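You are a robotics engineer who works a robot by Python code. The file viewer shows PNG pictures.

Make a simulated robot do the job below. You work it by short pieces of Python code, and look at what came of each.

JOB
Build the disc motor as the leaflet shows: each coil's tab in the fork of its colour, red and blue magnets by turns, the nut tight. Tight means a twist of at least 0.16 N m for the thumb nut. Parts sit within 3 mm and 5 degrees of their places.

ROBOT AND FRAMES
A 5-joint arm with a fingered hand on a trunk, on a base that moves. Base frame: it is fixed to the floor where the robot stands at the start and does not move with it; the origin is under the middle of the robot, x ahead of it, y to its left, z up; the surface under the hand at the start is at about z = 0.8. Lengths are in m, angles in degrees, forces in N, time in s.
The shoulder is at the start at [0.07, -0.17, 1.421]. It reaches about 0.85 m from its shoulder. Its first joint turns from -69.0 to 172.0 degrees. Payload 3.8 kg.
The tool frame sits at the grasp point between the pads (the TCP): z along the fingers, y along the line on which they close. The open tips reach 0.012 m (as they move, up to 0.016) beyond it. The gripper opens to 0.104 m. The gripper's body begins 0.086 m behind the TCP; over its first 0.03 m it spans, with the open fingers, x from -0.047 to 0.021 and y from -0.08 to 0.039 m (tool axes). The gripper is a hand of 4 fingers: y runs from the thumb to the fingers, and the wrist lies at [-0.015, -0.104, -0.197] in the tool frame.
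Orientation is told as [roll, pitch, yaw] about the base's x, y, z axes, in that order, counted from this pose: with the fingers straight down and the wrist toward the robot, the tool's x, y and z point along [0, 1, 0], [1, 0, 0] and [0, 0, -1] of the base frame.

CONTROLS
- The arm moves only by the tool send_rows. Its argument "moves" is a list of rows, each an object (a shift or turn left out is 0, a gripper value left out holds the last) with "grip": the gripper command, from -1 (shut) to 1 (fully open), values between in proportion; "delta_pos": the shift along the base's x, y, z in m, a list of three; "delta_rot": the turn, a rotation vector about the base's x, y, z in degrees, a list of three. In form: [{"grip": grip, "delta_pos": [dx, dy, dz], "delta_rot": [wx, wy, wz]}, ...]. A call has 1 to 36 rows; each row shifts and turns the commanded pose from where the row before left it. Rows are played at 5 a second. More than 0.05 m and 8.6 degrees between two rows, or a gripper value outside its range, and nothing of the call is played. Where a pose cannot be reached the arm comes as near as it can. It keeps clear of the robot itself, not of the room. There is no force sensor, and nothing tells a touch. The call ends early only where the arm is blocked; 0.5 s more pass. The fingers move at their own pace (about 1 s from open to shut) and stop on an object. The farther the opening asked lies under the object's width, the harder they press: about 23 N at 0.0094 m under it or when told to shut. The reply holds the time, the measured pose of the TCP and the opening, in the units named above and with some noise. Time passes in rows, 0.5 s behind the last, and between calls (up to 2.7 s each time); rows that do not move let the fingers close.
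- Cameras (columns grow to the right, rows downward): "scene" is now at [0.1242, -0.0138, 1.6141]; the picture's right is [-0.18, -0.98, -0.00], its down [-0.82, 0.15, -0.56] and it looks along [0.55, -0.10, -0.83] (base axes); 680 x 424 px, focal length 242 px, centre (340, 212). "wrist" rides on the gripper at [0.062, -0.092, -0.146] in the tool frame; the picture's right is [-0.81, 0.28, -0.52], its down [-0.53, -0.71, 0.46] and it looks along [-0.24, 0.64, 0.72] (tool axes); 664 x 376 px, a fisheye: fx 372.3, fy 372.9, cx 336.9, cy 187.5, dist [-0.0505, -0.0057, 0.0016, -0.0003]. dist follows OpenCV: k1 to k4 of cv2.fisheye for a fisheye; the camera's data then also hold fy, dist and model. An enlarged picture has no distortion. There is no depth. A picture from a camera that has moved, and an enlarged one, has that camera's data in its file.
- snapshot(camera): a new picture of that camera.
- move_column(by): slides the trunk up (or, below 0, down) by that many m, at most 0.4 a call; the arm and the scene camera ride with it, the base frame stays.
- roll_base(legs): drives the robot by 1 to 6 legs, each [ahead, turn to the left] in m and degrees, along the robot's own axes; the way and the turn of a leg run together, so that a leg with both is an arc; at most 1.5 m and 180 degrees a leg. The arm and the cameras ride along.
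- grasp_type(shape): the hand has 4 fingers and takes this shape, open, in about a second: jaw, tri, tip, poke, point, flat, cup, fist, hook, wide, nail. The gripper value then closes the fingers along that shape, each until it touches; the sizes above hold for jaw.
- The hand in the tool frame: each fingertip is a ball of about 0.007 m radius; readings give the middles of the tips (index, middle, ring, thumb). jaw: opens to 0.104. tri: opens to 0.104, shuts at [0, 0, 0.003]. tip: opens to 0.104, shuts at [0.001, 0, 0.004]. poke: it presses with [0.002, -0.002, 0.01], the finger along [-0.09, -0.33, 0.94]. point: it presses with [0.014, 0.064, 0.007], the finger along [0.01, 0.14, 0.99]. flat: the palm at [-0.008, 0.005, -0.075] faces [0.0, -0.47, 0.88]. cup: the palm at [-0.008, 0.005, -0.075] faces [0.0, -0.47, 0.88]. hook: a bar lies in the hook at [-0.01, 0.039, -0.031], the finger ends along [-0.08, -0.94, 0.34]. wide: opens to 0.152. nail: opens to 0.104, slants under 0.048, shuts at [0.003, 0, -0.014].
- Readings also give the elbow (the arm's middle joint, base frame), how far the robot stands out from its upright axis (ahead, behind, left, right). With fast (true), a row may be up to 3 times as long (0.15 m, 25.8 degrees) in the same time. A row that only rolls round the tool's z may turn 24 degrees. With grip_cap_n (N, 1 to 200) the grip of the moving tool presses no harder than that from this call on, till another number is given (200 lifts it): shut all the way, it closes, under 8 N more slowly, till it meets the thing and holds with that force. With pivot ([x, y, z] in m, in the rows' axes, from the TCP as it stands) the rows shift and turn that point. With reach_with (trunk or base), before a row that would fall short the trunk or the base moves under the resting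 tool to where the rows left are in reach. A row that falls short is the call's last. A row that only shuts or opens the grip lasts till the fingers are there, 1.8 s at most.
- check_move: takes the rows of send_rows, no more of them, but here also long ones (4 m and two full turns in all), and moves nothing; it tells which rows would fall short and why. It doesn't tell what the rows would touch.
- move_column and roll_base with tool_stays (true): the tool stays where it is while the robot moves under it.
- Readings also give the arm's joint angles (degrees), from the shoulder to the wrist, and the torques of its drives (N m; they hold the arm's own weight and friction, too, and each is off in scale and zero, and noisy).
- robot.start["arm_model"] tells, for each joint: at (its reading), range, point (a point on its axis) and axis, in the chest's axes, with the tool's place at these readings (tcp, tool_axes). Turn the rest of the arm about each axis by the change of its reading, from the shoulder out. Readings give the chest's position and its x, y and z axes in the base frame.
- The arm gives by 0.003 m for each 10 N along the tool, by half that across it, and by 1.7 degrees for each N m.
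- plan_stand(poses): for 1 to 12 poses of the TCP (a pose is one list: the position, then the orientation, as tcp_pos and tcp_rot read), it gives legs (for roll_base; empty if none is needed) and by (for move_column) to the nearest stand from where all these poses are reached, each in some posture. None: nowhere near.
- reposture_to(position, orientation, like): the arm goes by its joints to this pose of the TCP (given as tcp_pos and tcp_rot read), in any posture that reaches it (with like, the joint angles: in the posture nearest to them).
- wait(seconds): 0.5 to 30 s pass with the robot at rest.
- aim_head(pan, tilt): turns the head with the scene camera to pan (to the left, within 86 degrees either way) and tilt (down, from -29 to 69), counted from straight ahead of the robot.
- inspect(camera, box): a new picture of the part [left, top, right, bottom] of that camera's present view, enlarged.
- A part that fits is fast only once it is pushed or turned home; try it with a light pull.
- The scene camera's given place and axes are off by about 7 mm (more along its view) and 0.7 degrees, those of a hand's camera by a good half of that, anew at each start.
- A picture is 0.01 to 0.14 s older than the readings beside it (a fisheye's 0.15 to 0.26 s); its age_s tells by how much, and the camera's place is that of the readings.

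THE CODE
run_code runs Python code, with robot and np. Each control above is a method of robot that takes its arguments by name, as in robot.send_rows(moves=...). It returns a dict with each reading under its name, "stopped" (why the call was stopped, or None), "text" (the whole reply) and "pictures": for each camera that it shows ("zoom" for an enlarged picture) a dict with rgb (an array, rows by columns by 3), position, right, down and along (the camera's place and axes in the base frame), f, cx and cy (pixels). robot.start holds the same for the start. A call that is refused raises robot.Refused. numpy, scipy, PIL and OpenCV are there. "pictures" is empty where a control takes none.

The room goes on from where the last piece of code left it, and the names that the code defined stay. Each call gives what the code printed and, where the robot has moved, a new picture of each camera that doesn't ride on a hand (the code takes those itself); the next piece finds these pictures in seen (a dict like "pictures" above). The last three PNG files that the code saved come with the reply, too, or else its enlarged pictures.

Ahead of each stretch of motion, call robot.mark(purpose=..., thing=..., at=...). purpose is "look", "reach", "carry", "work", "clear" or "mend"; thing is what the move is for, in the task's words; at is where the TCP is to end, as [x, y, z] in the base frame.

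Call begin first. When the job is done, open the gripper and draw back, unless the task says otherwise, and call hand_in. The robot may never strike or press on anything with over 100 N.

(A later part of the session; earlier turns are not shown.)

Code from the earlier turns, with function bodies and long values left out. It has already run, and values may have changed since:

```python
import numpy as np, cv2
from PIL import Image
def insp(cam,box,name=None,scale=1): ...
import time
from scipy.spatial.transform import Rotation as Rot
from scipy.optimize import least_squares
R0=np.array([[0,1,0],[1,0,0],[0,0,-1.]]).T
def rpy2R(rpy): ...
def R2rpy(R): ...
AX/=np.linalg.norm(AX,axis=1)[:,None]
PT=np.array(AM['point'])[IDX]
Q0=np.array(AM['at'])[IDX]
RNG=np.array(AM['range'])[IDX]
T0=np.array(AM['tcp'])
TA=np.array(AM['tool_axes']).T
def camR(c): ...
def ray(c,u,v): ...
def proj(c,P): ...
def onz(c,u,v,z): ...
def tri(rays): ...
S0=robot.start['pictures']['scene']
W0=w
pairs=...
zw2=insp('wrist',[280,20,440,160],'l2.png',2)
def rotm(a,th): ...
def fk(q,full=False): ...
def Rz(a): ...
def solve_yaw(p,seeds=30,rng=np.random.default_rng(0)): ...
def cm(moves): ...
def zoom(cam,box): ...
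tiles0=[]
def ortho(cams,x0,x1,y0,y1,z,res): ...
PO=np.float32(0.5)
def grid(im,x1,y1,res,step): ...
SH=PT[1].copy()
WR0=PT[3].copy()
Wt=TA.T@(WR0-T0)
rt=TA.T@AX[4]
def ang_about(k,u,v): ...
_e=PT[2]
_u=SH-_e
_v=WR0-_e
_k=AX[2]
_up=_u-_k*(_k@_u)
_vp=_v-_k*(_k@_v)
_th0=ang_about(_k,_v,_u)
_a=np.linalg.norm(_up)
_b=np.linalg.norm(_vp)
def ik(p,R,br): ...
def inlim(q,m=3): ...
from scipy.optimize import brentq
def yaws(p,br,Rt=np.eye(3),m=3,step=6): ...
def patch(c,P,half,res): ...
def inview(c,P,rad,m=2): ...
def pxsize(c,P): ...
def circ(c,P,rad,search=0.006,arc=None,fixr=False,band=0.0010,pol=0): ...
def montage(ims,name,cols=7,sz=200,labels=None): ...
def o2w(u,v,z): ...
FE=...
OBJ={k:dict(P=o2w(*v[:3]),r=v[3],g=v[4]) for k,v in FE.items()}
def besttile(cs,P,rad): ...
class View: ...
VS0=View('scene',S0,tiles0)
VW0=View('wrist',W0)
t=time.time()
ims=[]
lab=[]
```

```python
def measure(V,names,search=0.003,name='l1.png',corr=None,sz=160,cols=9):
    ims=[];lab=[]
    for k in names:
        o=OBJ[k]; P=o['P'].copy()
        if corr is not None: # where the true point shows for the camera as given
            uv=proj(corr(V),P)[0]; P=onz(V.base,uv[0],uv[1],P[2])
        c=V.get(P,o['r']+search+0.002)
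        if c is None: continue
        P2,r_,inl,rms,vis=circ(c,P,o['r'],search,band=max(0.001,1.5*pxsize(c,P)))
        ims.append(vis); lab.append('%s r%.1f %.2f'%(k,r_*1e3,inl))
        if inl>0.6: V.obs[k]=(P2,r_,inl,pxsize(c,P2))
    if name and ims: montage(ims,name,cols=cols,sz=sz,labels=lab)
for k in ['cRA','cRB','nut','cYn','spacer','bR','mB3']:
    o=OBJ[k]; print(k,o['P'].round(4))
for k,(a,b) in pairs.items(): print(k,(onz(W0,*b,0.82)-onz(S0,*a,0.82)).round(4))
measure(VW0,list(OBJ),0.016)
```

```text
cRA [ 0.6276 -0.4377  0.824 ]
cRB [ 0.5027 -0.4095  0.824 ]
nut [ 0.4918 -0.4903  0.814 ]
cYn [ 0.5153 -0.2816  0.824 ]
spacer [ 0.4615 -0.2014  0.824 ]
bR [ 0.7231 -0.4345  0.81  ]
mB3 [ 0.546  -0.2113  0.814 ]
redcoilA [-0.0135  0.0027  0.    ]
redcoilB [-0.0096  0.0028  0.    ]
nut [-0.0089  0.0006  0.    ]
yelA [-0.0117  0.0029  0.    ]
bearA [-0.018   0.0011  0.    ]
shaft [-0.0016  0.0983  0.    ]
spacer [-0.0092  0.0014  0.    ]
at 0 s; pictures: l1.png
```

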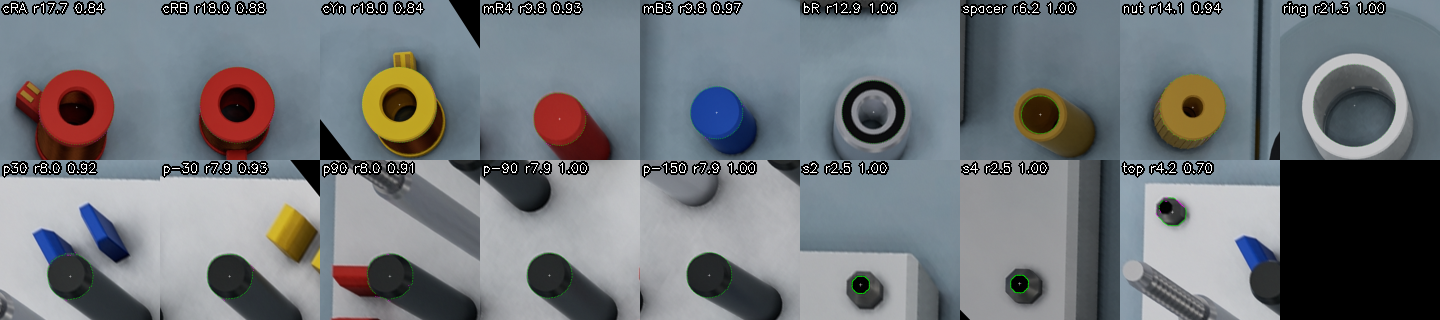

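```python
VW0.obs.pop('top',None)
CAL={'scene':np.zeros(6),'wrist':np.zeros(6)}
def corrected(c,cam,d=None):
    d=CAL[cam] if d is None else d
    R=camR(c); R2=R@Rot.from_rotvec(d[3:]).as_matrix(); c2=dict(c)
    c2['position']=np.array(c['position'])+R@d[:3]; c2['right'],c2['down'],c2['along']=R2.T; return c2
corr=lambda V: corrected(V.base,V.cam)
VIEWS=[VS0,VW0]; EXTRA=[]
PLATE=dict(c=np.array([0.566,-0.069]),a=-1.3,R=0.0535,S=0.0875)
def BA(views,verbose=True,pose_sig=(0.0003,0.04)):
    names=sorted({k for V in views for k in V.obs}); groups=sorted({OBJ[k]['g'] for k in names})
    free=[k for k in names if OBJ[k]['g'] not in('post','screw','top')]
    nv=len(views); ng=len(groups)
    x0=np.r_[CAL['scene'],CAL['wrist'],PLATE['c'],np.radians(PLATE['a']),PLATE['R'],PLATE['S'],[np.mean([OBJ[k]['P'][2] for k in names if OBJ[k]['g']==g]) for g in groups],[np.mean([OBJ[k]['r'] for k in names if OBJ[k]['g']==g]) for g in groups],np.ravel([OBJ[k]['P'][:2] for k in free]),np.zeros(6*nv)]
    def pts(x):
        D={}; z=dict(zip(groups,x[17:17+ng])); c=x[12:14]; a=x[14]
        for k in names:
            g=OBJ[k]['g']
            if g=='post': b=a+np.radians(float(k[1:])); xy=c+x[15]*np.array([np.cos(b),np.sin(b)])
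            elif g=='screw': b=a+np.radians({'s1':45,'s2':-45,'s3':135,'s4':-135}[k]); xy=c+x[16]*2**.5*np.array([np.cos(b),np.sin(b)])
            elif g=='top': xy=c
            else: i=17+2*ng+2*free.index(k); xy=x[i:i+2]
            D[k]=np.r_[xy,z[g]]
        return D
    pre=[]
    for V in views:
        ks=list(V.obs); R=camR(V.base); o=np.array(V.base['position']); X=(np.array([V.obs[k][0] for k in ks])-o)@R; d=np.linalg.norm(X,axis=1)
        sig=np.array([np.hypot(0.35*V.obs[k][3],0.00015) for k in ks])
        pre.append((ks,R,o,X/d[:,None],np.array([V.obs[k][1] for k in ks])/d,sig,[groups.index(OBJ[k]['g']) for k in ks]))
    def f(x,det=False):
        D=pts(x); out=[]; E=[]
        for i,(V,(ks,R,o,U,ar,sig,gi)) in enumerate(zip(views,pre)):
            dv=x[len(x)-6*nv+6*i:len(x)-6*nv+6*i+6]; d=(x[:6] if V.cam=='scene' else x[6:12])+dv
            R2=R@Rot.from_rotvec(d[3:]).as_matrix(); X=(np.array([D[k] for k in ks])-o-R@d[:3])@R2; dist=np.linalg.norm(X,axis=1)
            e=X-U*dist[:,None]; er=ar*dist-x[17+ng:17+2*ng][gi]
            out+=[(e/sig[:,None]).ravel(),er/sig/1.0,dv[:3]/pose_sig[0],dv[3:]/np.radians(pose_sig[1])]; E.append(dict(zip(ks,np.round(np.linalg.norm(e,axis=1)*1e3,2).tolist())))
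        out+=[x[:3]/[.005,.005,.008],x[3:6]/np.radians(.5),x[6:9]/[.003,.003,.004],x[9:12]/np.radians(.3),(x[17:17+ng]-x0[17:17+ng])/0.03]
        for fn in EXTRA: out.append(fn(x[:6],x[6:12],D))
        return E if det else np.concatenate(out)
    s=least_squares(f,x0,x_scale=0.001,loss='soft_l1',f_scale=2.0); x=s.x
    sd=np.sqrt(np.diag(np.linalg.pinv(s.jac.T@s.jac)))
    CAL['scene']=x[:6].copy();CAL['wrist']=x[6:12].copy(); PLATE.update(c=x[12:14].copy(),a=np.degrees(x[14]),R=x[15],S=x[16])
    for k,P in pts(x).items(): OBJ[k]['P']=P; OBJ[k]['r']=x[17+ng+groups.index(OBJ[k]['g'])]
    for i,V in enumerate(views): V.dv=x[len(x)-6*nv+6*i:len(x)-6*nv+6*i+6]
    if verbose:
        sc=np.r_[[1e3]*3,[57.3]*3]
        print('cost',round(s.cost,1),'n',len(s.fun)); print('scene',(x[:6]*sc).round(2),'+-',(sd[:6]*sc).round(2)); print('wrist',(x[6:12]*sc).round(2),'+-',(sd[6:12]*sc).round(2))
        print('plate',x[12:14].round(4),(sd[12:14]*1e3).round(2),round(PLATE['a'],2),x[15:17].round(4)); print({g:(round(z,4),round(r*1e3,2)) for g,z,r in zip(groups,x[17:17+ng].tolist(),x[17+ng:17+2*ng].tolist())},'sd z',(sd[17:17+ng]*1e3).round(1))
        if verbose>1:
            for V,e in zip(views,f(x,True)): print(V.cam,(V.dv*sc).round(2),e)
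BA(VIEWS,2)
```

```text
cost 5.6 n 218
scene [-1.57  5.07  1.53 -0.23  0.29 -0.1 ] +- [3.9  3.31 6.32 0.14 0.17 0.22]
wrist [ 1.3  -0.69  0.77  0.07  0.03  0.05] +- [2.81 2.74 3.61 0.16 0.17 0.19]
plate [ 0.5553 -0.0689] [4.41 3.96] -1.34 [0.0513 0.0858]
{'bear': (0.8132, 12.83), 'coil': (0.8239, 17.91), 'hub': (0.835, 20.9), 'mag': (0.8159, 9.79), 'nut': (0.8194, 13.86), 'post': (0.8391, 7.78), 'ring': (0.82, 21.11), 'screw': (0.8197, 2.42), 'spacer': (0.8241, 6.28), 'top': (0.9009, 3.85)} sd z [ 5.7  5.5 30.   5.6  5.9  5.3  5.6  5.5  5.5  4.8]
scene [-0.01  0.02  0.   -0.    0.   -0.  ] {'cYf': 0.0, 'cB1': 0.0, 'cB2': 0.0, 'cRA': 0.06, 'cRB': 0.21, 'cYn': 0.12, 'mR1': 0.0, 'mR2': 0.0, 'mR3': 0.0, 'mR4': 0.09, 'mB1': 0.0, 'mB2': 0.0, 'mB3': 0.07, 'bL': 0.0, 'bR': 0.12, 'spacer': 0.05, 'nut': 0.08, 'hub': 0.0, 'ring': 0.12, 'p30': 0.1, 'p-30': 0.07, 'p90': 0.05, 'p-90': 0.04, 'p150': 0.03, 'p-150': 0.05, 's1': 0.08, 's2': 0.06, 's3': 0.07, 's4': 0.03, 'top': 0.07}
wrist [ 0.01 -0.01  0.    0.    0.    0.  ] {'cRA': 0.02, 'cRB': 0.06, 'cYn': 0.04, 'mR4': 0.04, 'mB3': 0.03, 'bR': 0.04, 'spacer': 0.02, 'nut': 0.03, 'ring': 0.04, 'p30': 0.09, 'p-30': 0.04, 'p90': 0.03, 'p-90': 0.02, 'p-150': 0.03, 's2': 0.03, 's4': 0.01}
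at 0 s; pictures: none, as the robot has not moved
```

```python
def cpatch(V,P,half,res=0.0001,new=True):
    P=np.array(P,float); uv=proj(corr(V),P)[0]; Pg=onz(V.base,uv[0],uv[1],P[2])
    c=V.get(Pg,half*0.9,new)
    if c is None: c=V.get(Pg,half*0.4,new)
    if c is None: return np.zeros((10,10,3),np.uint8)
    return patch(corrected(c,V.cam),P,half,res)
def cross(im,step=None):
    im=im.copy(); n=im.shape[0]//2; cv2.drawMarker(im,(n,n),(255,255,255),0,15)
    if step:
        for k in range(1,int(n/step)+1): cv2.circle(im,(n,n),int(k*step),(255,255,255),1)
    return im
ims=[];lab=[]
for V,ks in ((VS0,['cRA','cRB','cYn','cB1','cB2','cYf']),(VW0,['cRA','cRB','cYn'])):
    for k in ks:
        P=OBJ[k]['P']-[0,0,0.014]; ims.append(cross(cpatch(V,P,0.04),100)); lab.append(k+V.cam)
montage(ims,'l1.png',cols=3,sz=460,labels=lab)
print({k:o['P'].round(4).tolist() for k,o in OBJ.items()})
```

```text
{'cYf': [0.9488, 0.1368, 0.8239], 'cB1': [0.6943, 0.1629, 0.8239], 'cB2': [0.7077, 0.0321, 0.8239], 'cRA': [0.6172, -0.4371, 0.8239], 'cRB': [0.493, -0.4091, 0.8239], 'cYn': [0.5057, -0.2819, 0.8239], 'mR1': [0.8735, 0.0655, 0.8159], 'mR2': [0.8843, 0.0104, 0.8159], 'mR3': [0.6983, -0.0402, 0.8159], 'mR4': [0.6958, -0.091, 0.8159], 'mB1': [0.8005, 0.1305, 0.8159], 'mB2': [0.7855, 0.0313, 0.8159], 'mB3': [0.5351, -0.2113, 0.8159], 'bL': [0.7626, 0.1959, 0.8132], 'bR': [0.7095, -0.4323, 0.8132], 'spacer': [0.4521, -0.202, 0.8241], 'nut': [0.48, -0.4866, 0.8194], 'hub': [0.5337, 0.1577, 0.835], 'ring': [0.6448, -0.2613, 0.82], 'p30': [0.6004, -0.0443, 0.8391], 'p-30': [0.5992, -0.0956, 0.8391], 'p90': [0.5565, -0.0176, 0.8391], 'p-90': [0.5541, -0.1202, 0.8391], 'p150': [0.5115, -0.0422, 0.8391], 'p-150': [0.5103, -0.0935, 0.8391], 's1': [0.6432, 0.0149, 0.8197], 's2': [0.6391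, -0.1567, 0.8197], 's3': [0.4715, 0.019, 0.8197], 's4': [0.4675, -0.1527, 0.8197], 'top': [0.5553, -0.0689, 0.9009]}
at 0 s; pictures: l1.png
```

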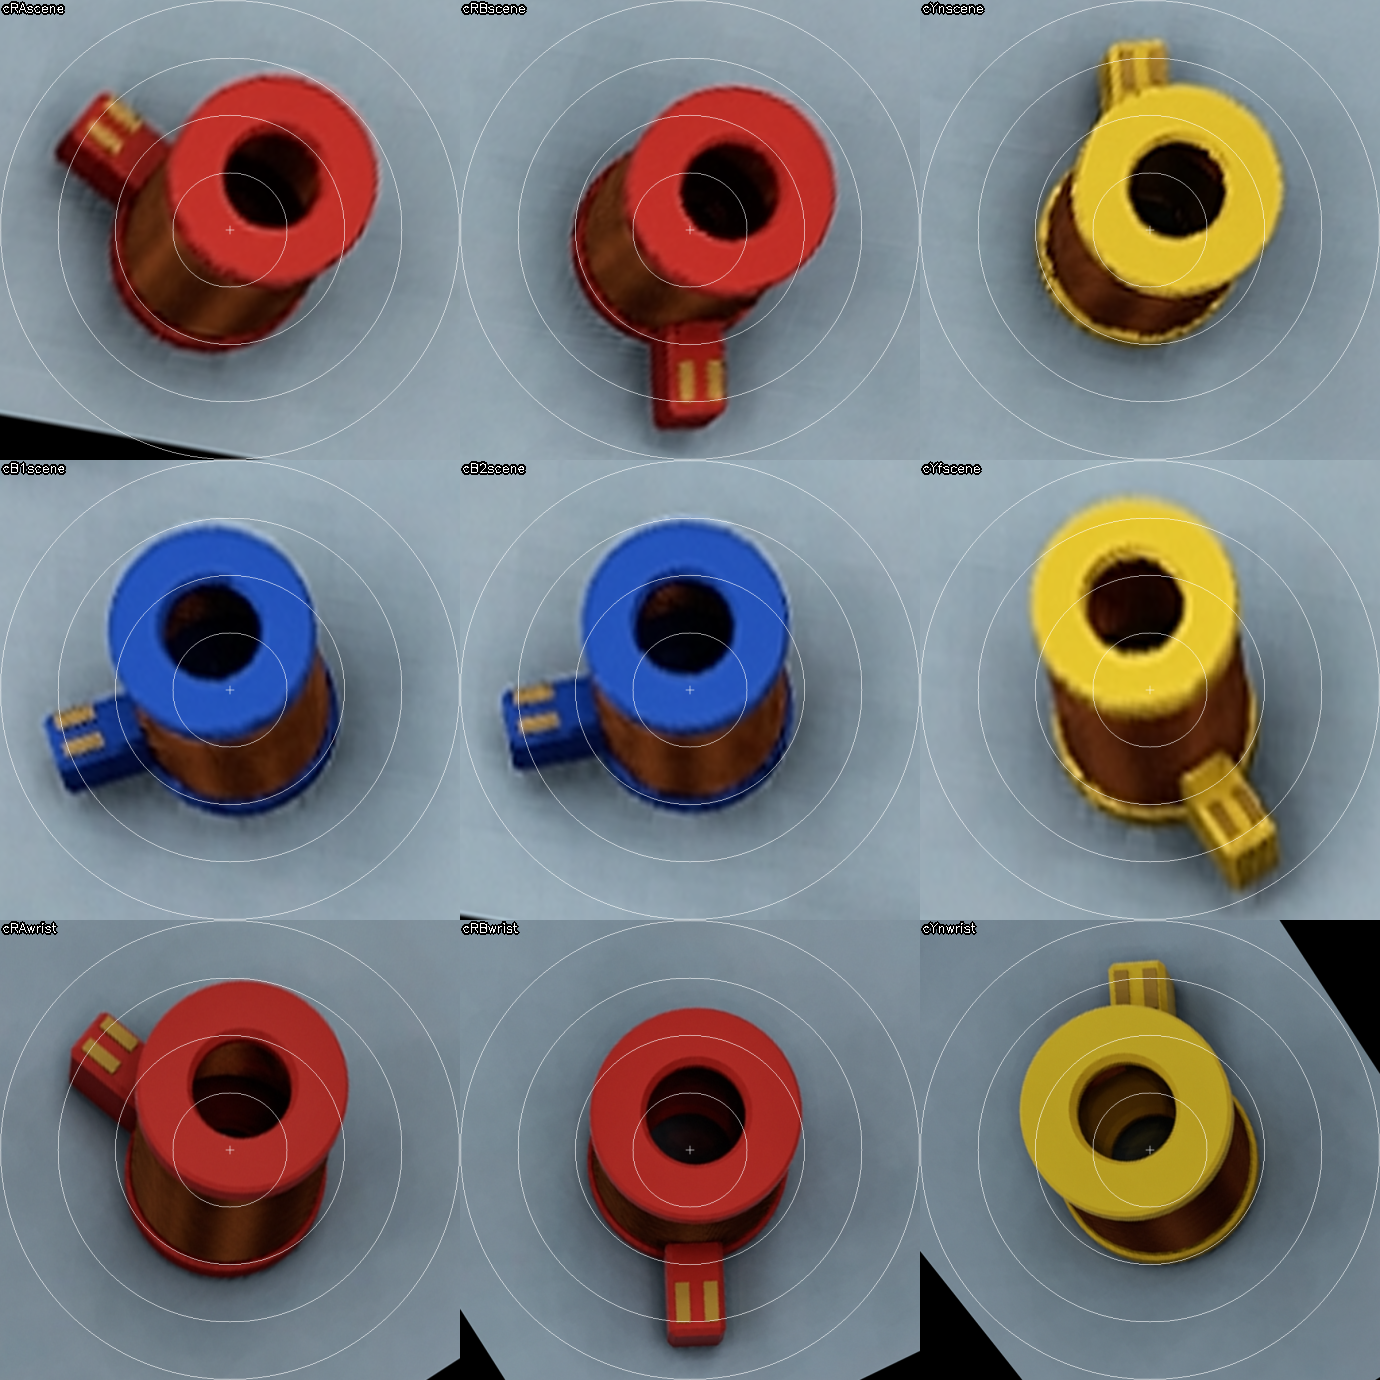

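```python
LOG=[]
def rec(r,show=True):
    global ST
    if 'tcp_pos' in r: ST=r; LOG.append({k:v for k,v in r.items() if k not in('pictures','text')})
    if show: print('t',r.get('clock'),'stop',r['stopped'],'tcp',r.get('tcp_pos'),r.get('tcp_rot'),'w',r.get('gripper_width'),'q',r.get('joint angles'),'chest',r.get('chest position'),'base',r.get('robot x, y, heading'))
    return r
rec(robot.start,False)
robot.mark(purpose='reach',thing='red coil',at=[0.493,-0.409,0.82])
r=rec(robot.grasp_type(shape='tri')); print(r['text'])
s=robot.snapshot(camera='wrist')['pictures']['wrist']; print(s['position'],s['along'],s['right'])
Image.fromarray(s['rgb']).resize((1328,752),Image.LANCZOS).save('l1.png')
z=insp('scene',[445,170,575,245],'l2.png',2); print(z['position'],z['along'])
```

```text
t 0.9 stop None tcp [0.4361, -0.4446, 1.0286] [0.1, 0.0, 0.0] w 0.1021 q [-53.0, 107.4, 0.0, 103.1, 0.0, -13.1, 107.4] chest [0.0001, -0.0003, 1.4215] base [-0.0001, -0.0029, 0.3]
clock: 0.9
tcp_pos: [0.4361, -0.4446, 1.0286]
tcp_rot: [0.1, 0.0, 0.0]
gripper_width: 0.1021
shape: tri
fingertips: [[0.009, 0.0581, 0.0034], [-0.0097, 0.0591, 0.0048], [-0.0246, -0.0065, -0.0497], [0.0004, -0.0599, 0.0016]]
joint angles: [-53.0, 107.4, 0.0, 103.1, 0.0, -13.1, 107.4]
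joint torques: [10.73, 6.87, -0.78, -0.94, 0.12, -0.16, -0.06]
elbow: [0.1698, -0.4945, 1.458]
trunk travel left (down, up): [-0.873, 0.067]
robot x, y, heading: [-0.0001, -0.0029, 0.3]
stands out: [0.511, 0.272, 0.309, 0.562]
chest position: [0.0001, -0.0003, 1.4215]
chest axes: [[1.0, 0.0, 0.0], [0.0, 1.0, 0.0003], [0.0, -0.0003, 1.0]]
head pan, tilt: [-10.2, 56.2]
[ 0.3421 -0.3819  1.1739] [ 0.6445 -0.2452 -0.7243] [ 0.2749 -0.8097  0.5186]
[ 0.1241 -0.0138  1.6141] [ 0.5472 -0.098  -0.8312]
at 1 s; pictures: scene, l1.png, l2.png
```

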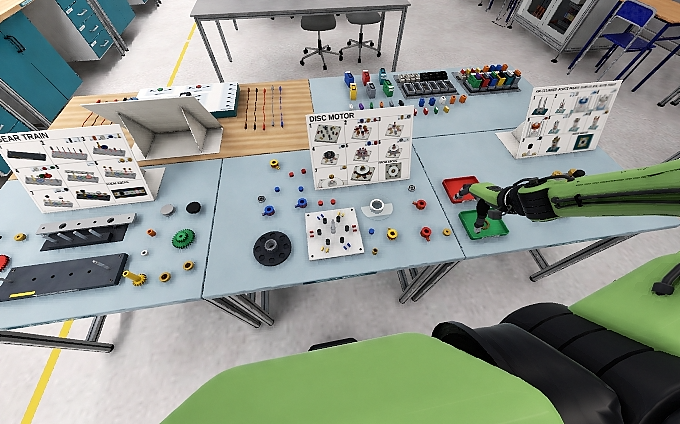

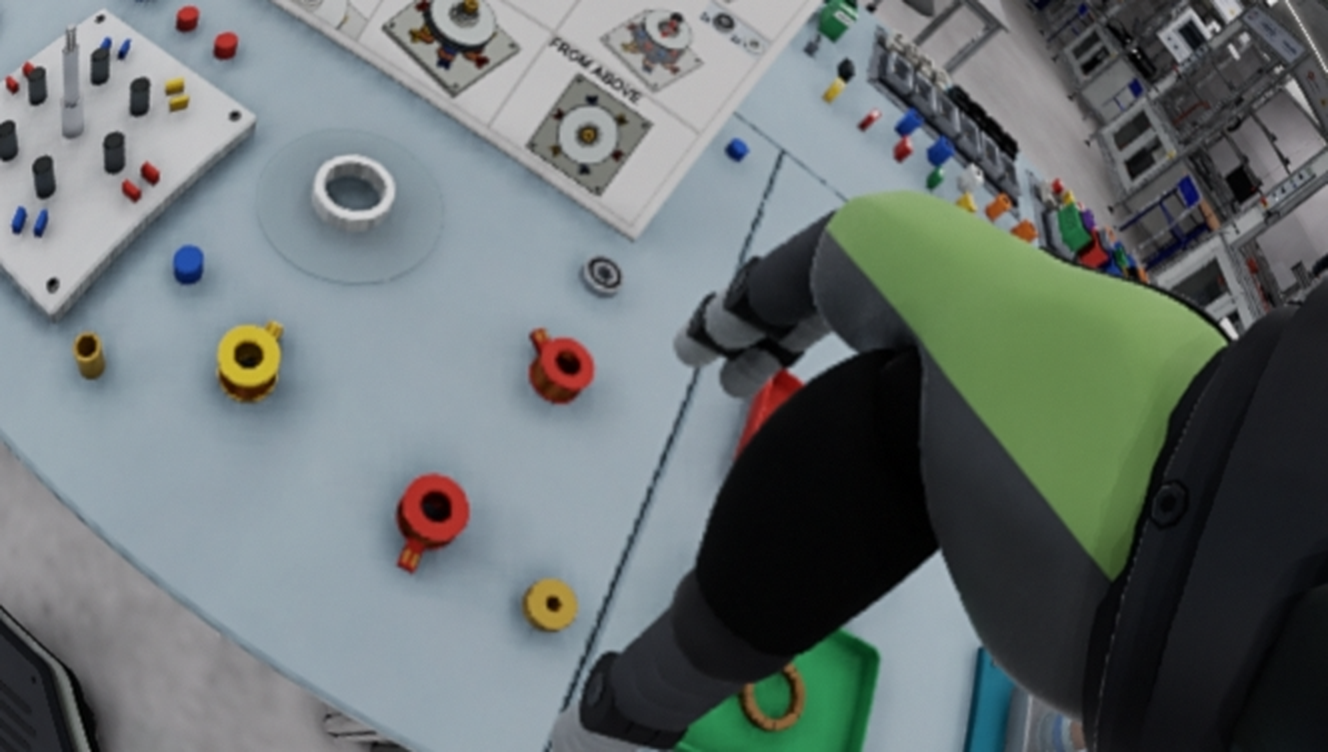

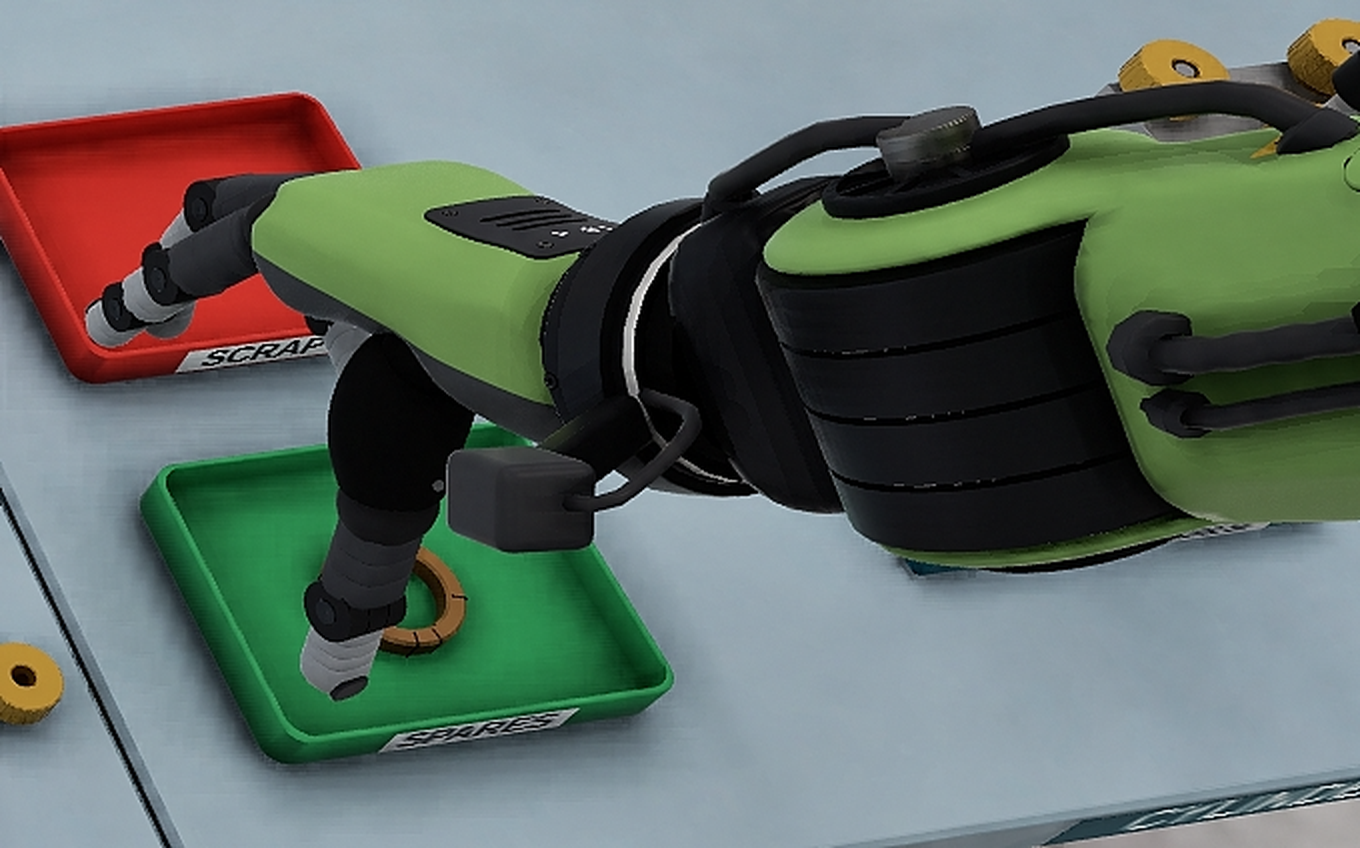

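```python
z1=insp('wrist',[0,230,220,376],'l1.png',1.6)
z2=insp('scene',[190,250,480,400],'l2.png',2)
CS=corrected(S0,'scene'); CW=corrected(W0,'wrist')
for n,uv in dict(leafBL=(315.5,190),leafBR=(410,178.5),tableL=(202,298),tableR=(465,258),backL=(222,159)).items(): print(n,onz(CS,*uv,0.8035).round(3))
for n,uv in dict(footL=(272,325),footL2=(258,326),footR=(403,302),footR2=(415,301)).items(): print(n,onz(CS,*uv,0.02).round(3))
for z in (0.2,0.3,0.4): print(z,onz(CS,312,346,z).round(3),onz(CS,354,339,z).round(3),onz(CW,45,352,z).round(3),onz(CW,33,335,z).round(3),onz(CW,0,305,z).round(3))
# leaflet top corners: same y as the bottom corners
for uv,y in (((305.5,114.8),-0.027),((413.7,105.2),-0.445)):
    o,d=ray(CS,*uv); print(o+d*(y-o[1])/d[1])
print('hidden',onz(corrected(zw2,'wrist'),719/2,585/2,0.8159))
```

```text
leafBL [ 0.775 -0.028  0.804]
leafBR [ 0.767 -0.446  0.804]
tableL [0.397 0.387 0.804]
tableR [ 0.376 -0.514  0.804]
backL [1.034 0.377 0.804]
footL [0.427 0.34  0.02 ]
footL2 [0.437 0.423 0.02 ]
footR [ 0.415 -0.478  0.02 ]
footR2 [ 0.408 -0.555  0.02 ]
0.2 [0.257 0.102 0.2  ] [ 0.25  -0.116  0.2  ] [ 0.244 -0.165  0.2  ] [ 0.261 -0.115  0.2  ] [0.26  0.009 0.2  ]
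0.3 [0.247 0.094 0.3  ] [ 0.241 -0.108  0.3  ] [ 0.254 -0.187  0.3  ] [ 0.269 -0.143  0.3  ] [ 0.269 -0.031  0.3  ]
0.4 [0.238 0.086 0.4  ] [ 0.232 -0.101  0.4  ] [ 0.264 -0.209  0.4  ] [ 0.278 -0.17   0.4  ] [ 0.277 -0.071  0.4  ]
[ 0.78217689 -0.027       1.15891727]
[ 0.9120375  -0.445       1.06280078]
hidden [ 0.94943213 -0.48385681  0.8159    ]
at 1 s; pictures: l1.png, l2.png
```

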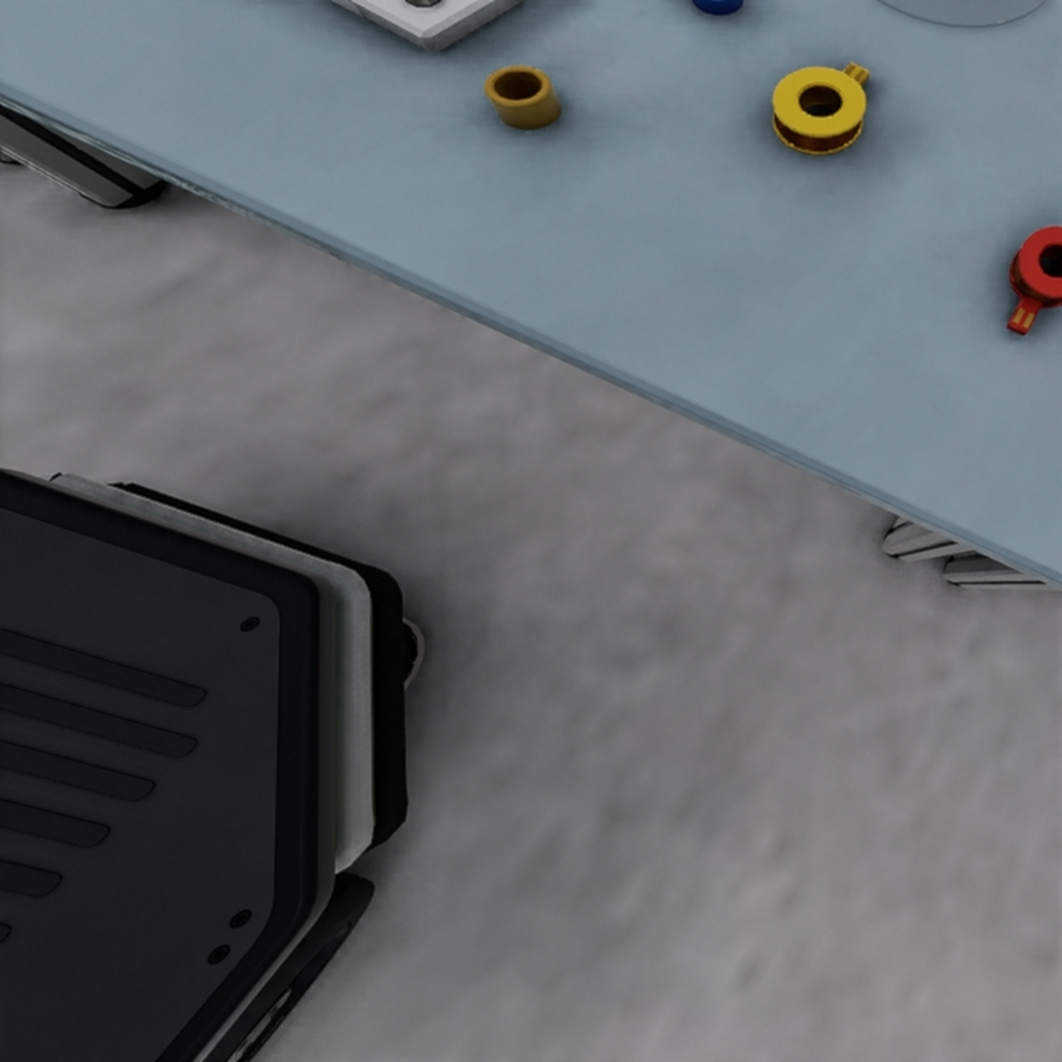

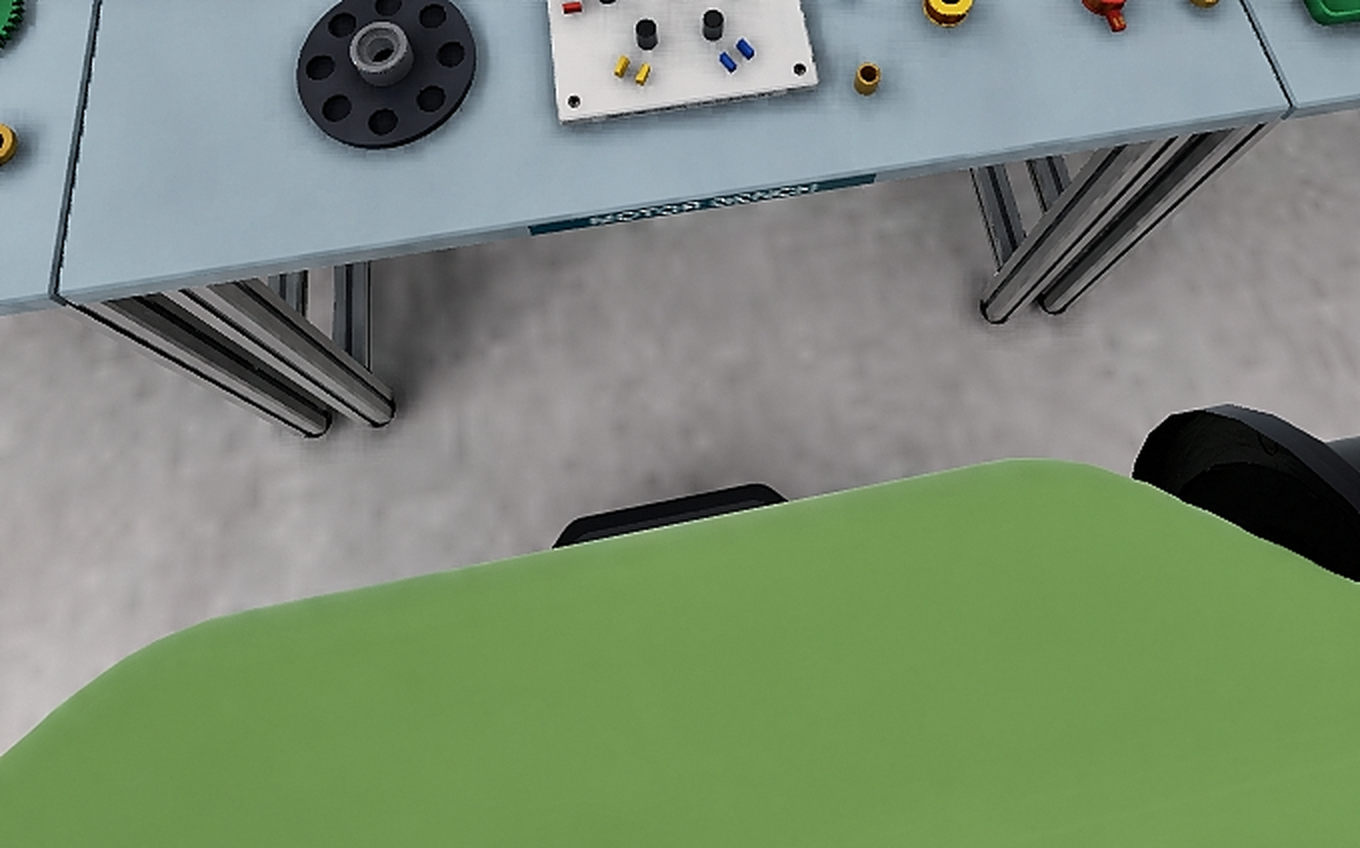

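```python
def vrot(k,th,v):
    c=np.cos(th)[...,None]; s=np.sin(th)[...,None]
    return v*c+np.cross(k,v)*s+k*(v@k)[...,None]*(1-c)
def vang(k,u,v):
    u=u-k*(u@k)[...,None]; v=v-k*(v@k)[...,None]; return np.arctan2(np.cross(u,v)@k,(u*v).sum(-1))
_s4=max((1,-1),key=lambda s:(Q0[2]+np.degrees(_th0+s*1.5)+180)%360-180)
def vik(p,R,br):
    """p (...,3), R (...,3,3) in the chest frame"""
    w_=p+R@Wt-SH; d2=(w_*w_).sum(-1); c=(_a*_a+_b*_b-d2)/(2*_a*_b)
    with np.errstate(invalid='ignore'):
        t4=_th0+_s4*np.arccos(c); w0=vrot(_k,t4,np.broadcast_to(_v,w_.shape))+_e-SH
        k1,k2=AX[0],AX[1]; kk=k1@k2; cr=np.cross(k1,k2)
        al=(kk*(w0@k2)-w_@k1)/(kk*kk-1); be=(kk*(w_@k1)-w0@k2)/(kk*kk-1)
        g=np.sqrt(((w0*w0).sum(-1)-al*al-be*be-2*al*be*kk)/(cr@cr))*(_sg if br else -_sg)
    z=al[...,None]*k1+be[...,None]*k2+g[...,None]*cr
    t2=vang(k2,w0,z); t1=vang(k1,z,w_)
    un=lambda v: vrot(_k,-t4,vrot(k2,-t2,vrot(k1,-t1,v)))
    rr=un(np.broadcast_to(R@rt,w_.shape)); xx=un(np.broadcast_to(R[...,:,0],w_.shape)); res=np.degrees(np.arcsin(np.clip(rr@AX[3],-1,1)))
    t6=vang(AX[3],np.broadcast_to(AX[4],w_.shape),rr); t7=vang(AX[4],np.broadcast_to(TA[:,0],w_.shape),vrot(AX[3],-t6,xx))
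    q=Q0+np.degrees(np.stack([t1,t2,t4,t6,t7],-1)); off=np.array([150,120,180,180,180])
    return (q+off)%360-off,res
_sg=1
if abs(vik(T0[None],TA[None],1)[0][0,1]-107.4)>1: _sg=-1
print(vik(T0[None],TA[None],1))
def vRz(a):
    a=np.radians(a); c,s=np.cos(a),np.sin(a); o=np.zeros_like(c)
    return np.stack([np.stack([c,-s,o],-1),np.stack([s,c,o],-1),np.stack([o,o,o+1],-1)],-2)
CZ=np.arange(0.92,1.485,0.02)
def stands(P,psis,b,heads,Rt=np.eye(3),m=5):
    """all (psi,heading,cz,branch,q,sens) that reach P upright from base place b"""
    out=[]; PS,H,Z=np.meshgrid(psis,heads,CZ,indexing='ij')
    d=np.array([P[0]-b[0],P[1]-b[1],0]); p=vRz(-H)@d; p[...,2]=P[2]-Z; R=vRz(PS-H)@Rt@R0
    for br in (0,1):
        q,res=vik(p,R,br); i,j,k=np.nonzero(res[...,:-1]*res[...,1:]<=0)
        f=res[i,j,k]/(res[i,j,k]-res[i,j,k+1]); cz=CZ[k]+f*0.02; pp=p[i,j,k].copy(); pp[:,2]=P[2]-cz; RR=R[i,j,k]
        qq,r0=vik(pp,RR,br); ok=np.all((qq>RNG[:,0]+m)&(qq<RNG[:,1]-m),1)&(qq[:,2]>14)
        G=np.stack([vik(pp+0.001*e,RR,br)[1]-r0 for e in np.eye(3)],1)
        for n in np.nonzero(ok)[0]: out.append((psis[i[n]],heads[j[n]],cz[n],br,qq[n],np.linalg.norm(G[n])))
    return out
def showmap(P,b,heads=np.arange(-20,91,10.),smax=1.0):
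    S=stands(P,np.arange(-180,180,2.),b,heads)
    for h in heads:
        s=''
        for br in (0,1):
            L=sorted([x for x in S if x[1]==h and x[3]==br and x[5]<smax],key=lambda x:x[0])
            if not L: continue
            runs=[[L[0]]]
            for x in L[1:]:
                if x[0]-runs[-1][-1][0]>4: runs.append([x])
                else: runs[-1].append(x)
            s+=' br%d '%br+' '.join('[%d@%.2f..%d@%.2f s%.2f]'%(r[0][0],r[0][2],r[-1][0],r[-1][2],np.median([x[5] for x in r])) for r in runs)
        if s: print('  h%d'%h,s)
for b in ((0,0),(0.1,0.05)):
  print('BASE',b); showmap(np.array([0.555,-0.069,0.832]),b)
```

```text
(array([[-52.99999443, 107.36999935, 103.13000098, -13.12999965,
        107.35999935]]), array([-0.00043323]))
BASE (0, 0)
  h-10  br0 [14@1.46..18@1.37 s0.11]
  h0  br0 [12@1.42..18@1.17 s0.15]
  h10  br0 [8@1.24..8@1.24 s0.19]
  h20  br0 [-4@1.17..6@1.44 s0.17] br1 [42@1.07..68@0.96 s0.25]
  h30  br0 [-144@1.39..-144@1.39 s0.12] [-20@1.17..4@1.44 s0.19] br1 [18@1.21..148@1.10 s0.34]
  h40  br0 [-124@1.43..-120@1.41 s0.13] [-40@1.24..6@1.48 s0.19] br1 [18@1.24..28@1.25 s0.52] [74@1.25..122@1.21 s0.65]
  h50  br0 [-98@1.47..10@1.48 s0.17] [16@1.30..18@1.31 s0.39] [28@1.32..58@1.32 s0.53]
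  h60  br0 [-58@1.48..-4@1.37 s0.15] [26@1.47..88@1.34 s0.33]
  h70  br0 [-32@1.48..-14@1.39 s0.13] [48@1.48..92@1.37 s0.29]
  h80  br0 [-26@1.48..-20@1.43 s0.12] [64@1.48..96@1.39 s0.29]
  h90  br0 [-24@1.47..-24@1.47 s0.11] [68@1.48..68@1.48 s0.72] [78@1.45..78@1.45 s0.45] [84@1.44..102@1.39 s0.38]
BASE (0.1, 0.05)
  h-10  br0 [6@1.45..16@1.23 s0.16]
  h0  br0 [6@1.34..8@1.22 s0.19]
  h10  br0 [0@1.22..4@1.42 s0.18] br1 [46@1.05..66@0.99 s0.35]
  h20  br0 [-10@1.20..6@1.48 s0.18] br1 [24@1.16..136@1.14 s0.45]
  h30  br0 [-136@1.47..-136@1.47 s0.09] [-22@1.22..8@1.43 s0.19] br1 [8@1.21..10@1.21 s0.37] [86@1.25..104@1.24 s0.72]
  h40  br0 [-114@1.48..-108@1.43 s0.13] [-46@1.26..-2@1.26 s0.26] [18@1.40..62@1.32 s0.37]
  h50  br0 [-88@1.48..-18@1.29 s0.23] [34@1.46..74@1.37 s0.26]
  h60  br0 [-66@1.48..-30@1.34 s0.20] [52@1.48..76@1.41 s0.21]
  h70  br0 [-52@1.48..-38@1.39 s0.17] [68@1.48..82@1.43 s0.20]
  h80  br0 [-46@1.48..-42@1.44 s0.14] [80@1.48..90@1.44 s0.19]
  h90  br0 [-42@1.46..-42@1.46 s0.13] [88@1.48..98@1.44 s0.21]
at 1 s; pictures: none, as the robot has not moved
```

```python
TAB={'cRA':48.,'cRB':-178.,'cYn':3.5,'cB1':106.5,'cB2':98.8,'cYf':-147.6}
wrap=lambda a:(a+180)%360-180
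def pairs_for(k,pk,b1,b2,heads=np.arange(-20,91,2.5),minrad=48,top=6):
    fa=float(pk[1:])+PLATE['a']; D=wrap(fa-TAB[k]); ps=np.arange(-180,180,2.)
    ps=ps[np.abs(np.sin(np.radians(ps-TAB[k])))>np.sin(np.radians(minrad))]
    A=stands(OBJ[k]['P']-[0,0,0.004],ps,b1,heads,m=8); B=stands(OBJ[pk]['P']-[0,0,0.007],ps+D,b2,heads,m=8)
    Bd={}
    for x in B: Bd.setdefault(round(x[0]-D),[]).append(x)
    C=[]
    for a in A:
        for x in Bd.get(round(a[0]),[]):
            c=abs(a[1]-x[1])/40+abs(a[2]-x[2])/0.25+2*a[5]+4*x[5]+0.7*(a[3]+x[3])+1.5*abs(np.cos(np.radians(a[0]-TAB[k])))
            C.append((c,a,x))
    C.sort(key=lambda c:c[0]); print(k,'->',pk,'D',round(D,1),len(C)); seen=[]
    for c,a,x in C:
        if any(abs(wrap(a[0]-s[0]))<15 and abs(a[1]-s[1])<15 for s in seen): continue
        seen.append(a); print('  %.2f pick psi%d h%.1f cz%.3f br%d %s s%.2f | place psi%d h%.1f cz%.3f br%d %s s%.2f'%(c,a[0],a[1],a[2],a[3],a[4].round().astype(int),a[5],wrap(x[0]),x[1],x[2],x[3],x[4].round().astype(int),x[5]))
        if len(seen)>=top: break
O=(0,0)
for k,pk in (('cRB','p-90'),('cRA','p90'),('cRB','p90'),('cRA','p-90'),('cYn','p-30'),('cYn','p150'),('cB1','p30'),('cB2','p-150'),('cB2','p30'),('cB1','p-150')): pairs_for(k,pk,O,O,top=3)
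for b in ((0.14,0.1),(0.14,0.2),(0.15,0.0)):
  print(b)
  for k,pk in (('cYf','p150'),('cYf','p-30')):
    pairs_for(k,pk,b,b,top=2,minrad=35); pairs_for(k,pk,b,O,top=2,minrad=35)
```

```text
cRB -> p-90 D 86.7 4343
  0.77 pick psi-88 h22.5 cz1.439 br0 [ -1  35  59 -70 107] s0.16 | place psi-1 h22.5 cz1.441 br0 [ -1  17  78 -44  29] s0.11
  1.60 pick psi-80 h7.5 cz1.234 br0 [   8   37   99 -103   83] s0.22 | place psi6 h0.0 cz1.224 br0 [ 16  -4 105 -84  -7] s0.18
  1.85 pick psi-48 h62.5 cz1.460 br0 [-49  40  47 -19 136] s0.10 | place psi38 h62.5 cz1.467 br0 [-41  45  64   6  63] s0.17
cRA -> p90 D 40.7 4222
  1.51 pick psi-26 h60.0 cz1.347 br0 [-58  57  41   4 132] s0.25 | place psi14 h60.0 cz1.353 br0 [-47  61 105 -44  97] s0.14
  1.82 pick psi-42 h2.5 cz1.336 br0 [ 30  25  48 -50  37] s0.12 | place psi-1 h40.0 cz1.337 br0 [-11  30 106 -69  54] s0.16
  1.98 pick psi-30 h-12.5 cz1.313 br0 [ 44  11  36 -44  13] s0.10 | place psi10 h20.0 cz1.307 br0 [  6   7 102 -71  11] s0.16
cRB -> p90 D -93.3 2636
  3.15 pick psi62 h50.0 cz1.317 br0 [-58  59  35  64  50] s0.72 | place psi-31 h50.0 cz1.310 br0 [-14  38 110 -93  92] s0.23
  3.19 pick psi104 h5.0 cz1.064 br1 [-58 130  61  80  43] s0.28 | place psi10 h17.5 cz1.154 br0 [  18    4  119 -100    7] s0.24
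  3.45 pick psi88 h7.5 cz1.109 br1 [-56 122  67  67  52] s0.38 | place psi-5 h30.0 cz1.169 br0 [  10   22  124 -104   37] s0.27
cRA -> p-90 D -139.3 40
  3.09 pick psi-6 h47.5 cz1.331 br0 [-51  65  46  12 108] s0.41 | place psi-145 h27.5 cz1.397 br0 [  38   16   30 -104  159] s0.16
  4.49 pick psi-2 h7.5 cz1.132 br1 [-58 127  78   5 135] s0.22 | place psi-141 h30.0 cz1.411 br0 [  36   18   29 -101  156] s0.18
  4.87 pick psi-6 h77.5 cz1.219 br1 [140 134  35 -70 -67] s0.35 | place psi-145 h27.5 cz1.397 br0 [  38   16   30 -104  159] s0.16
cYn -> p-30 D -34.8 4799
  1.32 pick psi-86 h30.0 cz1.399 br0 [ -7  33  81 -90 115] s0.17 | place psi-120 h40.0 cz1.388 br0 [  29   25   42 -104  142] s0.17
  1.70 pick psi-70 h35.0 cz1.432 br0 [-16  36  79 -75 111] s0.16 | place psi-104 h45.0 cz1.419 br0 [ 20  28  47 -96 134] s0.17
  1.85 pick psi-48 h52.5 cz1.474 br0 [-36  40  70 -47 121] s0.12 | place psi-82 h52.5 cz1.473 br0 [  8  30  46 -79 124] s0.17
cYn -> p150 D 145.2 3980
  1.89 pick psi-88 h35.0 cz1.462 br0 [ -6  31  64 -78 121] s0.15 | place psi57 h70.0 cz1.470 br0 [-45  43  70   9  53] s0.16
  2.01 pick psi-104 h32.5 cz1.470 br0 [  5  29  52 -82 128] s0.15 | place psi41 h62.5 cz1.466 br0 [-40  41  79  -8  57] s0.12
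  2.32 pick psi-126 h27.5 cz1.463 br0 [ 20  26  34 -85 138] s0.20 | place psi19 h50.0 cz1.455 br0 [-28  33  88 -32  54] s0.09
cB1 -> p30 D -77.8 2206
  1.06 pick psi14 h50.0 cz1.423 br0 [ 28  21  35 -32  31] s0.10 | place psi-63 h55.0 cz1.422 br0 [ -2  33  72 -87 115] s0.16
  1.36 pick psi6 h65.0 cz1.455 br0 [ 19  31  30 -28  54] s0.12 | place psi-71 h57.5 cz1.466 br0 [  3  31  55 -80 121] s0.16
  1.53 pick psi20 h35.0 cz1.328 br0 [ 33   9  53 -50  13] s0.11 | place psi-57 h50.0 cz1.345 br0 [ -2  35  90 -98 106] s0.19
cB2 -> p-150 D 109.9 1800
  2.23 pick psi8 h22.5 cz1.116 br0 [ 41   9  84 -88  11] s0.14 | place psi117 h25.0 cz1.113 br1 [-48 133 100  46  55] s0.29
  2.54 pick psi-30 h65.0 cz1.442 br0 [  9  38  39 -49  89] s0.17 | place psi79 h75.0 cz1.437 br0 [-56  48  61  33  44] s0.25
  2.78 pick psi-14 h57.5 cz1.429 br0 [  9  35  47 -44  70] s0.12 | place psi95 h90.0 cz1.429 br0 [-58  40  41  54  35] s0.28
cB2 -> p30 D -70.1 3022
  1.27 pick psi-6 h55.0 cz1.450 br0 [ 15  32  37 -33  58] s0.11 | place psi-76 h55.0 cz1.442 br0 [  5  31  60 -87 122] s0.16
  1.40 pick psi4 h40.0 cz1.436 br0 [ 29  21  31 -28  31] s0.10 | place psi-66 h55.0 cz1.425 br0 [ -1  33  70 -87 116] s0.16
  1.70 pick psi10 h25.0 cz1.368 br0 [ 34   9  43 -41  12] s0.10 | place psi-60 h52.5 cz1.384 br0 [ -3  34  82 -92 110] s0.18
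cB1 -> p-150 D 102.2 1765
  2.29 pick psi-18 h75.0 cz1.439 br0 [ 10  38  38 -48  86] s0.17 | place psi84 h77.5 cz1.434 br0 [-57  47  58  37  42] s0.26
  2.38 pick psi22 h30.0 cz1.177 br0 [ 39   5  74 -77   6] s0.13 | place psi124 h30.0 cz1.179 br1 [-57 128  95  44  45] s0.32
  2.93 pick psi34 h12.5 cz1.199 br0 [ 50 -13  48 -62 -14] s0.11 | place psi136 h27.5 cz1.150 br1 [-57 136  93  53  39] s0.25
(0.14, 0.1)
cYf -> p150 D -63.7 497
  2.63 pick psi-20 h52.5 cz1.306 br0 [ 35  37  35 -53  55] s0.20 | place psi-83 h52.5 cz1.436 br0 [-33  25 102 -98 145] s0.20
  2.77 pick psi-36 h57.5 cz1.274 br0 [ 32  42  40 -68  72] s0.25 | place psi-99 h45.0 cz1.448 br0 [ -22   21   95 -104  147] s0.18
cYf -> p150 D -63.7 684
  2.41 pick psi-20 h52.5 cz1.306 br0 [ 35  37  35 -53  55] s0.20 | place psi-83 h52.5 cz1.416 br0 [  -5   26   83 -104  132] s0.16
  2.46 pick psi-40 h57.5 cz1.249 br0 [ 33  43  44 -74  74] s0.25 | place psi-103 h47.5 cz1.434 br0 [   6   21   68 -106  143] s0.13
cYf -> p-30 D 116.3 1464
  2.56 pick psi-56 h62.5 cz1.231 br0 [ 36  48  37 -82  87] s0.39 | place psi60 h62.5 cz1.468 br0 [-51  42  59  29  44] s0.20
  2.89 pick psi-40 h60.0 cz1.285 br0 [ 32  44  35 -66  76] s0.31 | place psi76 h70.0 cz1.445 br0 [-57  42  54  41  37] s0.23
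cYf -> p-30 D 116.3 2220
  2.92 pick psi-58 h62.5 cz1.217 br0 [ 36  48  39 -85  87] s0.39 | place psi58 h65.0 cz1.395 br0 [-51  60  66  19  66] s0.34
  3.38 pick psi-42 h60.0 cz1.276 br0 [ 33  44  37 -69  77] s0.31 | place psi74 h70.0 cz1.382 br0 [-54  61  58  35  57] s0.42
(0.14, 0.2)
cYf -> p150 D -63.7 683
  2.58 pick psi-22 h42.5 cz1.306 br0 [ 38  35  33 -50  48] s0.19 | place psi-85 h42.5 cz1.462 br0 [-33  28  93 -86 138] s0.18
  2.74 pick psi-38 h47.5 cz1.259 br0 [ 33  41  45 -68  65] s0.21 | place psi-101 h35.0 cz1.469 br0 [-21  25  87 -93 140] s0.17
cYf -> p150 D -63.7 376
  2.13 pick psi-40 h50.0 cz1.283 br0 [ 32  42  38 -64  69] s0.25 | place psi-103 h47.5 cz1.434 br0 [   6   21   68 -106  143] s0.13
  2.26 pick psi-56 h52.5 cz1.221 br0 [ 35  46  44 -82  80] s0.30 | place psi-119 h42.5 cz1.456 br0 [  17   17   50 -102  152] s0.11
cYf -> p-30 D 116.3 1613
  2.62 pick psi-58 h55.0 cz1.251 br0 [ 35  47  36 -76  84] s0.38 | place psi58 h55.0 cz1.429 br0 [-55  48  53  39  46] s0.28
  3.27 pick psi-42 h52.5 cz1.301 br0 [ 33  43  32 -60  72] s0.32 | place psi74 h67.5 cz1.407 br0 [-58  43  37  59  37] s0.36
cYf -> p-30 D 116.3 2562
  2.95 pick psi-58 h55.0 cz1.251 br0 [ 35  47  36 -76  84] s0.38 | place psi58 h65.0 cz1.395 br0 [-51  60  66  19  66] s0.34
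  3.10 pick psi-4 h25.0 cz0.923 br0 [ 73  22  56 -93  10] s0.13 | place psi112 h27.5 cz0.924 br1 [-33 137  76  75  72] s0.22
(0.15, 0.0)
cYf -> p150 D -63.7 238
  2.71 pick psi-22 h62.5 cz1.285 br0 [ 33  40  40 -62  65] s0.22 | place psi-85 h62.5 cz1.446 br0 [ -27   19   99 -104  152] s0.19
  2.90 pick psi-38 h67.5 cz1.263 br0 [ 33  45  38 -73  79] s0.32 | place psi-101 h55.0 cz1.475 br0 [ -16   14   87 -105  157] s0.15
cYf -> p150 D -63.7 974
  2.68 pick psi-6 h55.0 cz1.302 br0 [ 38  33  34 -50  45] s0.18 | place psi-69 h55.0 cz1.402 br0 [ -13   30   92 -101  126] s0.19
  2.76 pick psi-22 h62.5 cz1.285 br0 [ 33  40  40 -62  65] s0.22 | place psi-85 h52.5 cz1.426 br0 [  -4   26   80 -103  134] s0.16
cYf -> p-30 D 116.3 1237
  2.66 pick psi-48 h70.0 cz1.241 br0 [ 36  48  35 -79  86] s0.41 | place psi68 h70.0 cz1.477 br0 [-52  39  69  20  41] s0.16
  2.97 pick psi-32 h67.5 cz1.292 br0 [ 32  44  33 -64  76] s0.33 | place psi84 h77.5 cz1.457 br0 [-58  41  65  31  35] s0.19
cYf -> p-30 D 116.3 1901
  3.05 pick psi-54 h70.0 cz1.194 br0 [ 38  50  40 -89  88] s0.40 | place psi62 h70.0 cz1.410 br0 [-50  56  57  27  62] s0.32
  3.46 pick psi-38 h67.5 cz1.263 br0 [ 33  45  38 -73  79] s0.32 | place psi78 h72.5 cz1.381 br0 [-55  59  54  40  55] s0.43
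at 1 s; pictures: none, as the robot has not moved
```

```python
def cmd_probe(n=10):
    T=[]
    for i in range(n):
        d=(i+0.5)/n*0.001-0.0005
        r=robot.check_move(moves=[{'delta_pos':[d,d,d]}]); T.append(np.array(r['fingertips at the last pose, as now bent (base frame)'])-d)
    T=np.mean(T,0); F=np.array(ST['fingertips']); a=F-F.mean(0); b=T-T.mean(0)
    u,s,vt=np.linalg.svd(b.T@a); R=u@np.diag([1,1,np.linalg.det(u@vt)])@vt
    return T.mean(0)-R@F.mean(0),R,np.abs(b-a@R.T).max()
t=time.time(); p,R,e=cmd_probe(); print(p.round(4),R2rpy(R).round(2),e,time.time()-t)
r=robot.wait(seconds=0.5); rec(r); print(robot.snapshot(camera='wrist')['pictures']['wrist']['position'])
```

```text
[ 0.435  -0.4449  1.0287] [ 0.11 -0.53  0.34] 0.0007771583814748378 1.1413383483886719
t 1.4 stop None tcp [0.4362, -0.4446, 1.0287] [0.1, 0.0, 0.0] w 0.1021 q [-53.0, 107.4, 0.0, 103.1, 0.0, -13.1, 107.4] chest [0.0001, -0.0003, 1.4215] base [-0.0001, -0.0029, 0.3]
[ 0.3422 -0.382   1.1739]
at 1 s; pictures: scene
```

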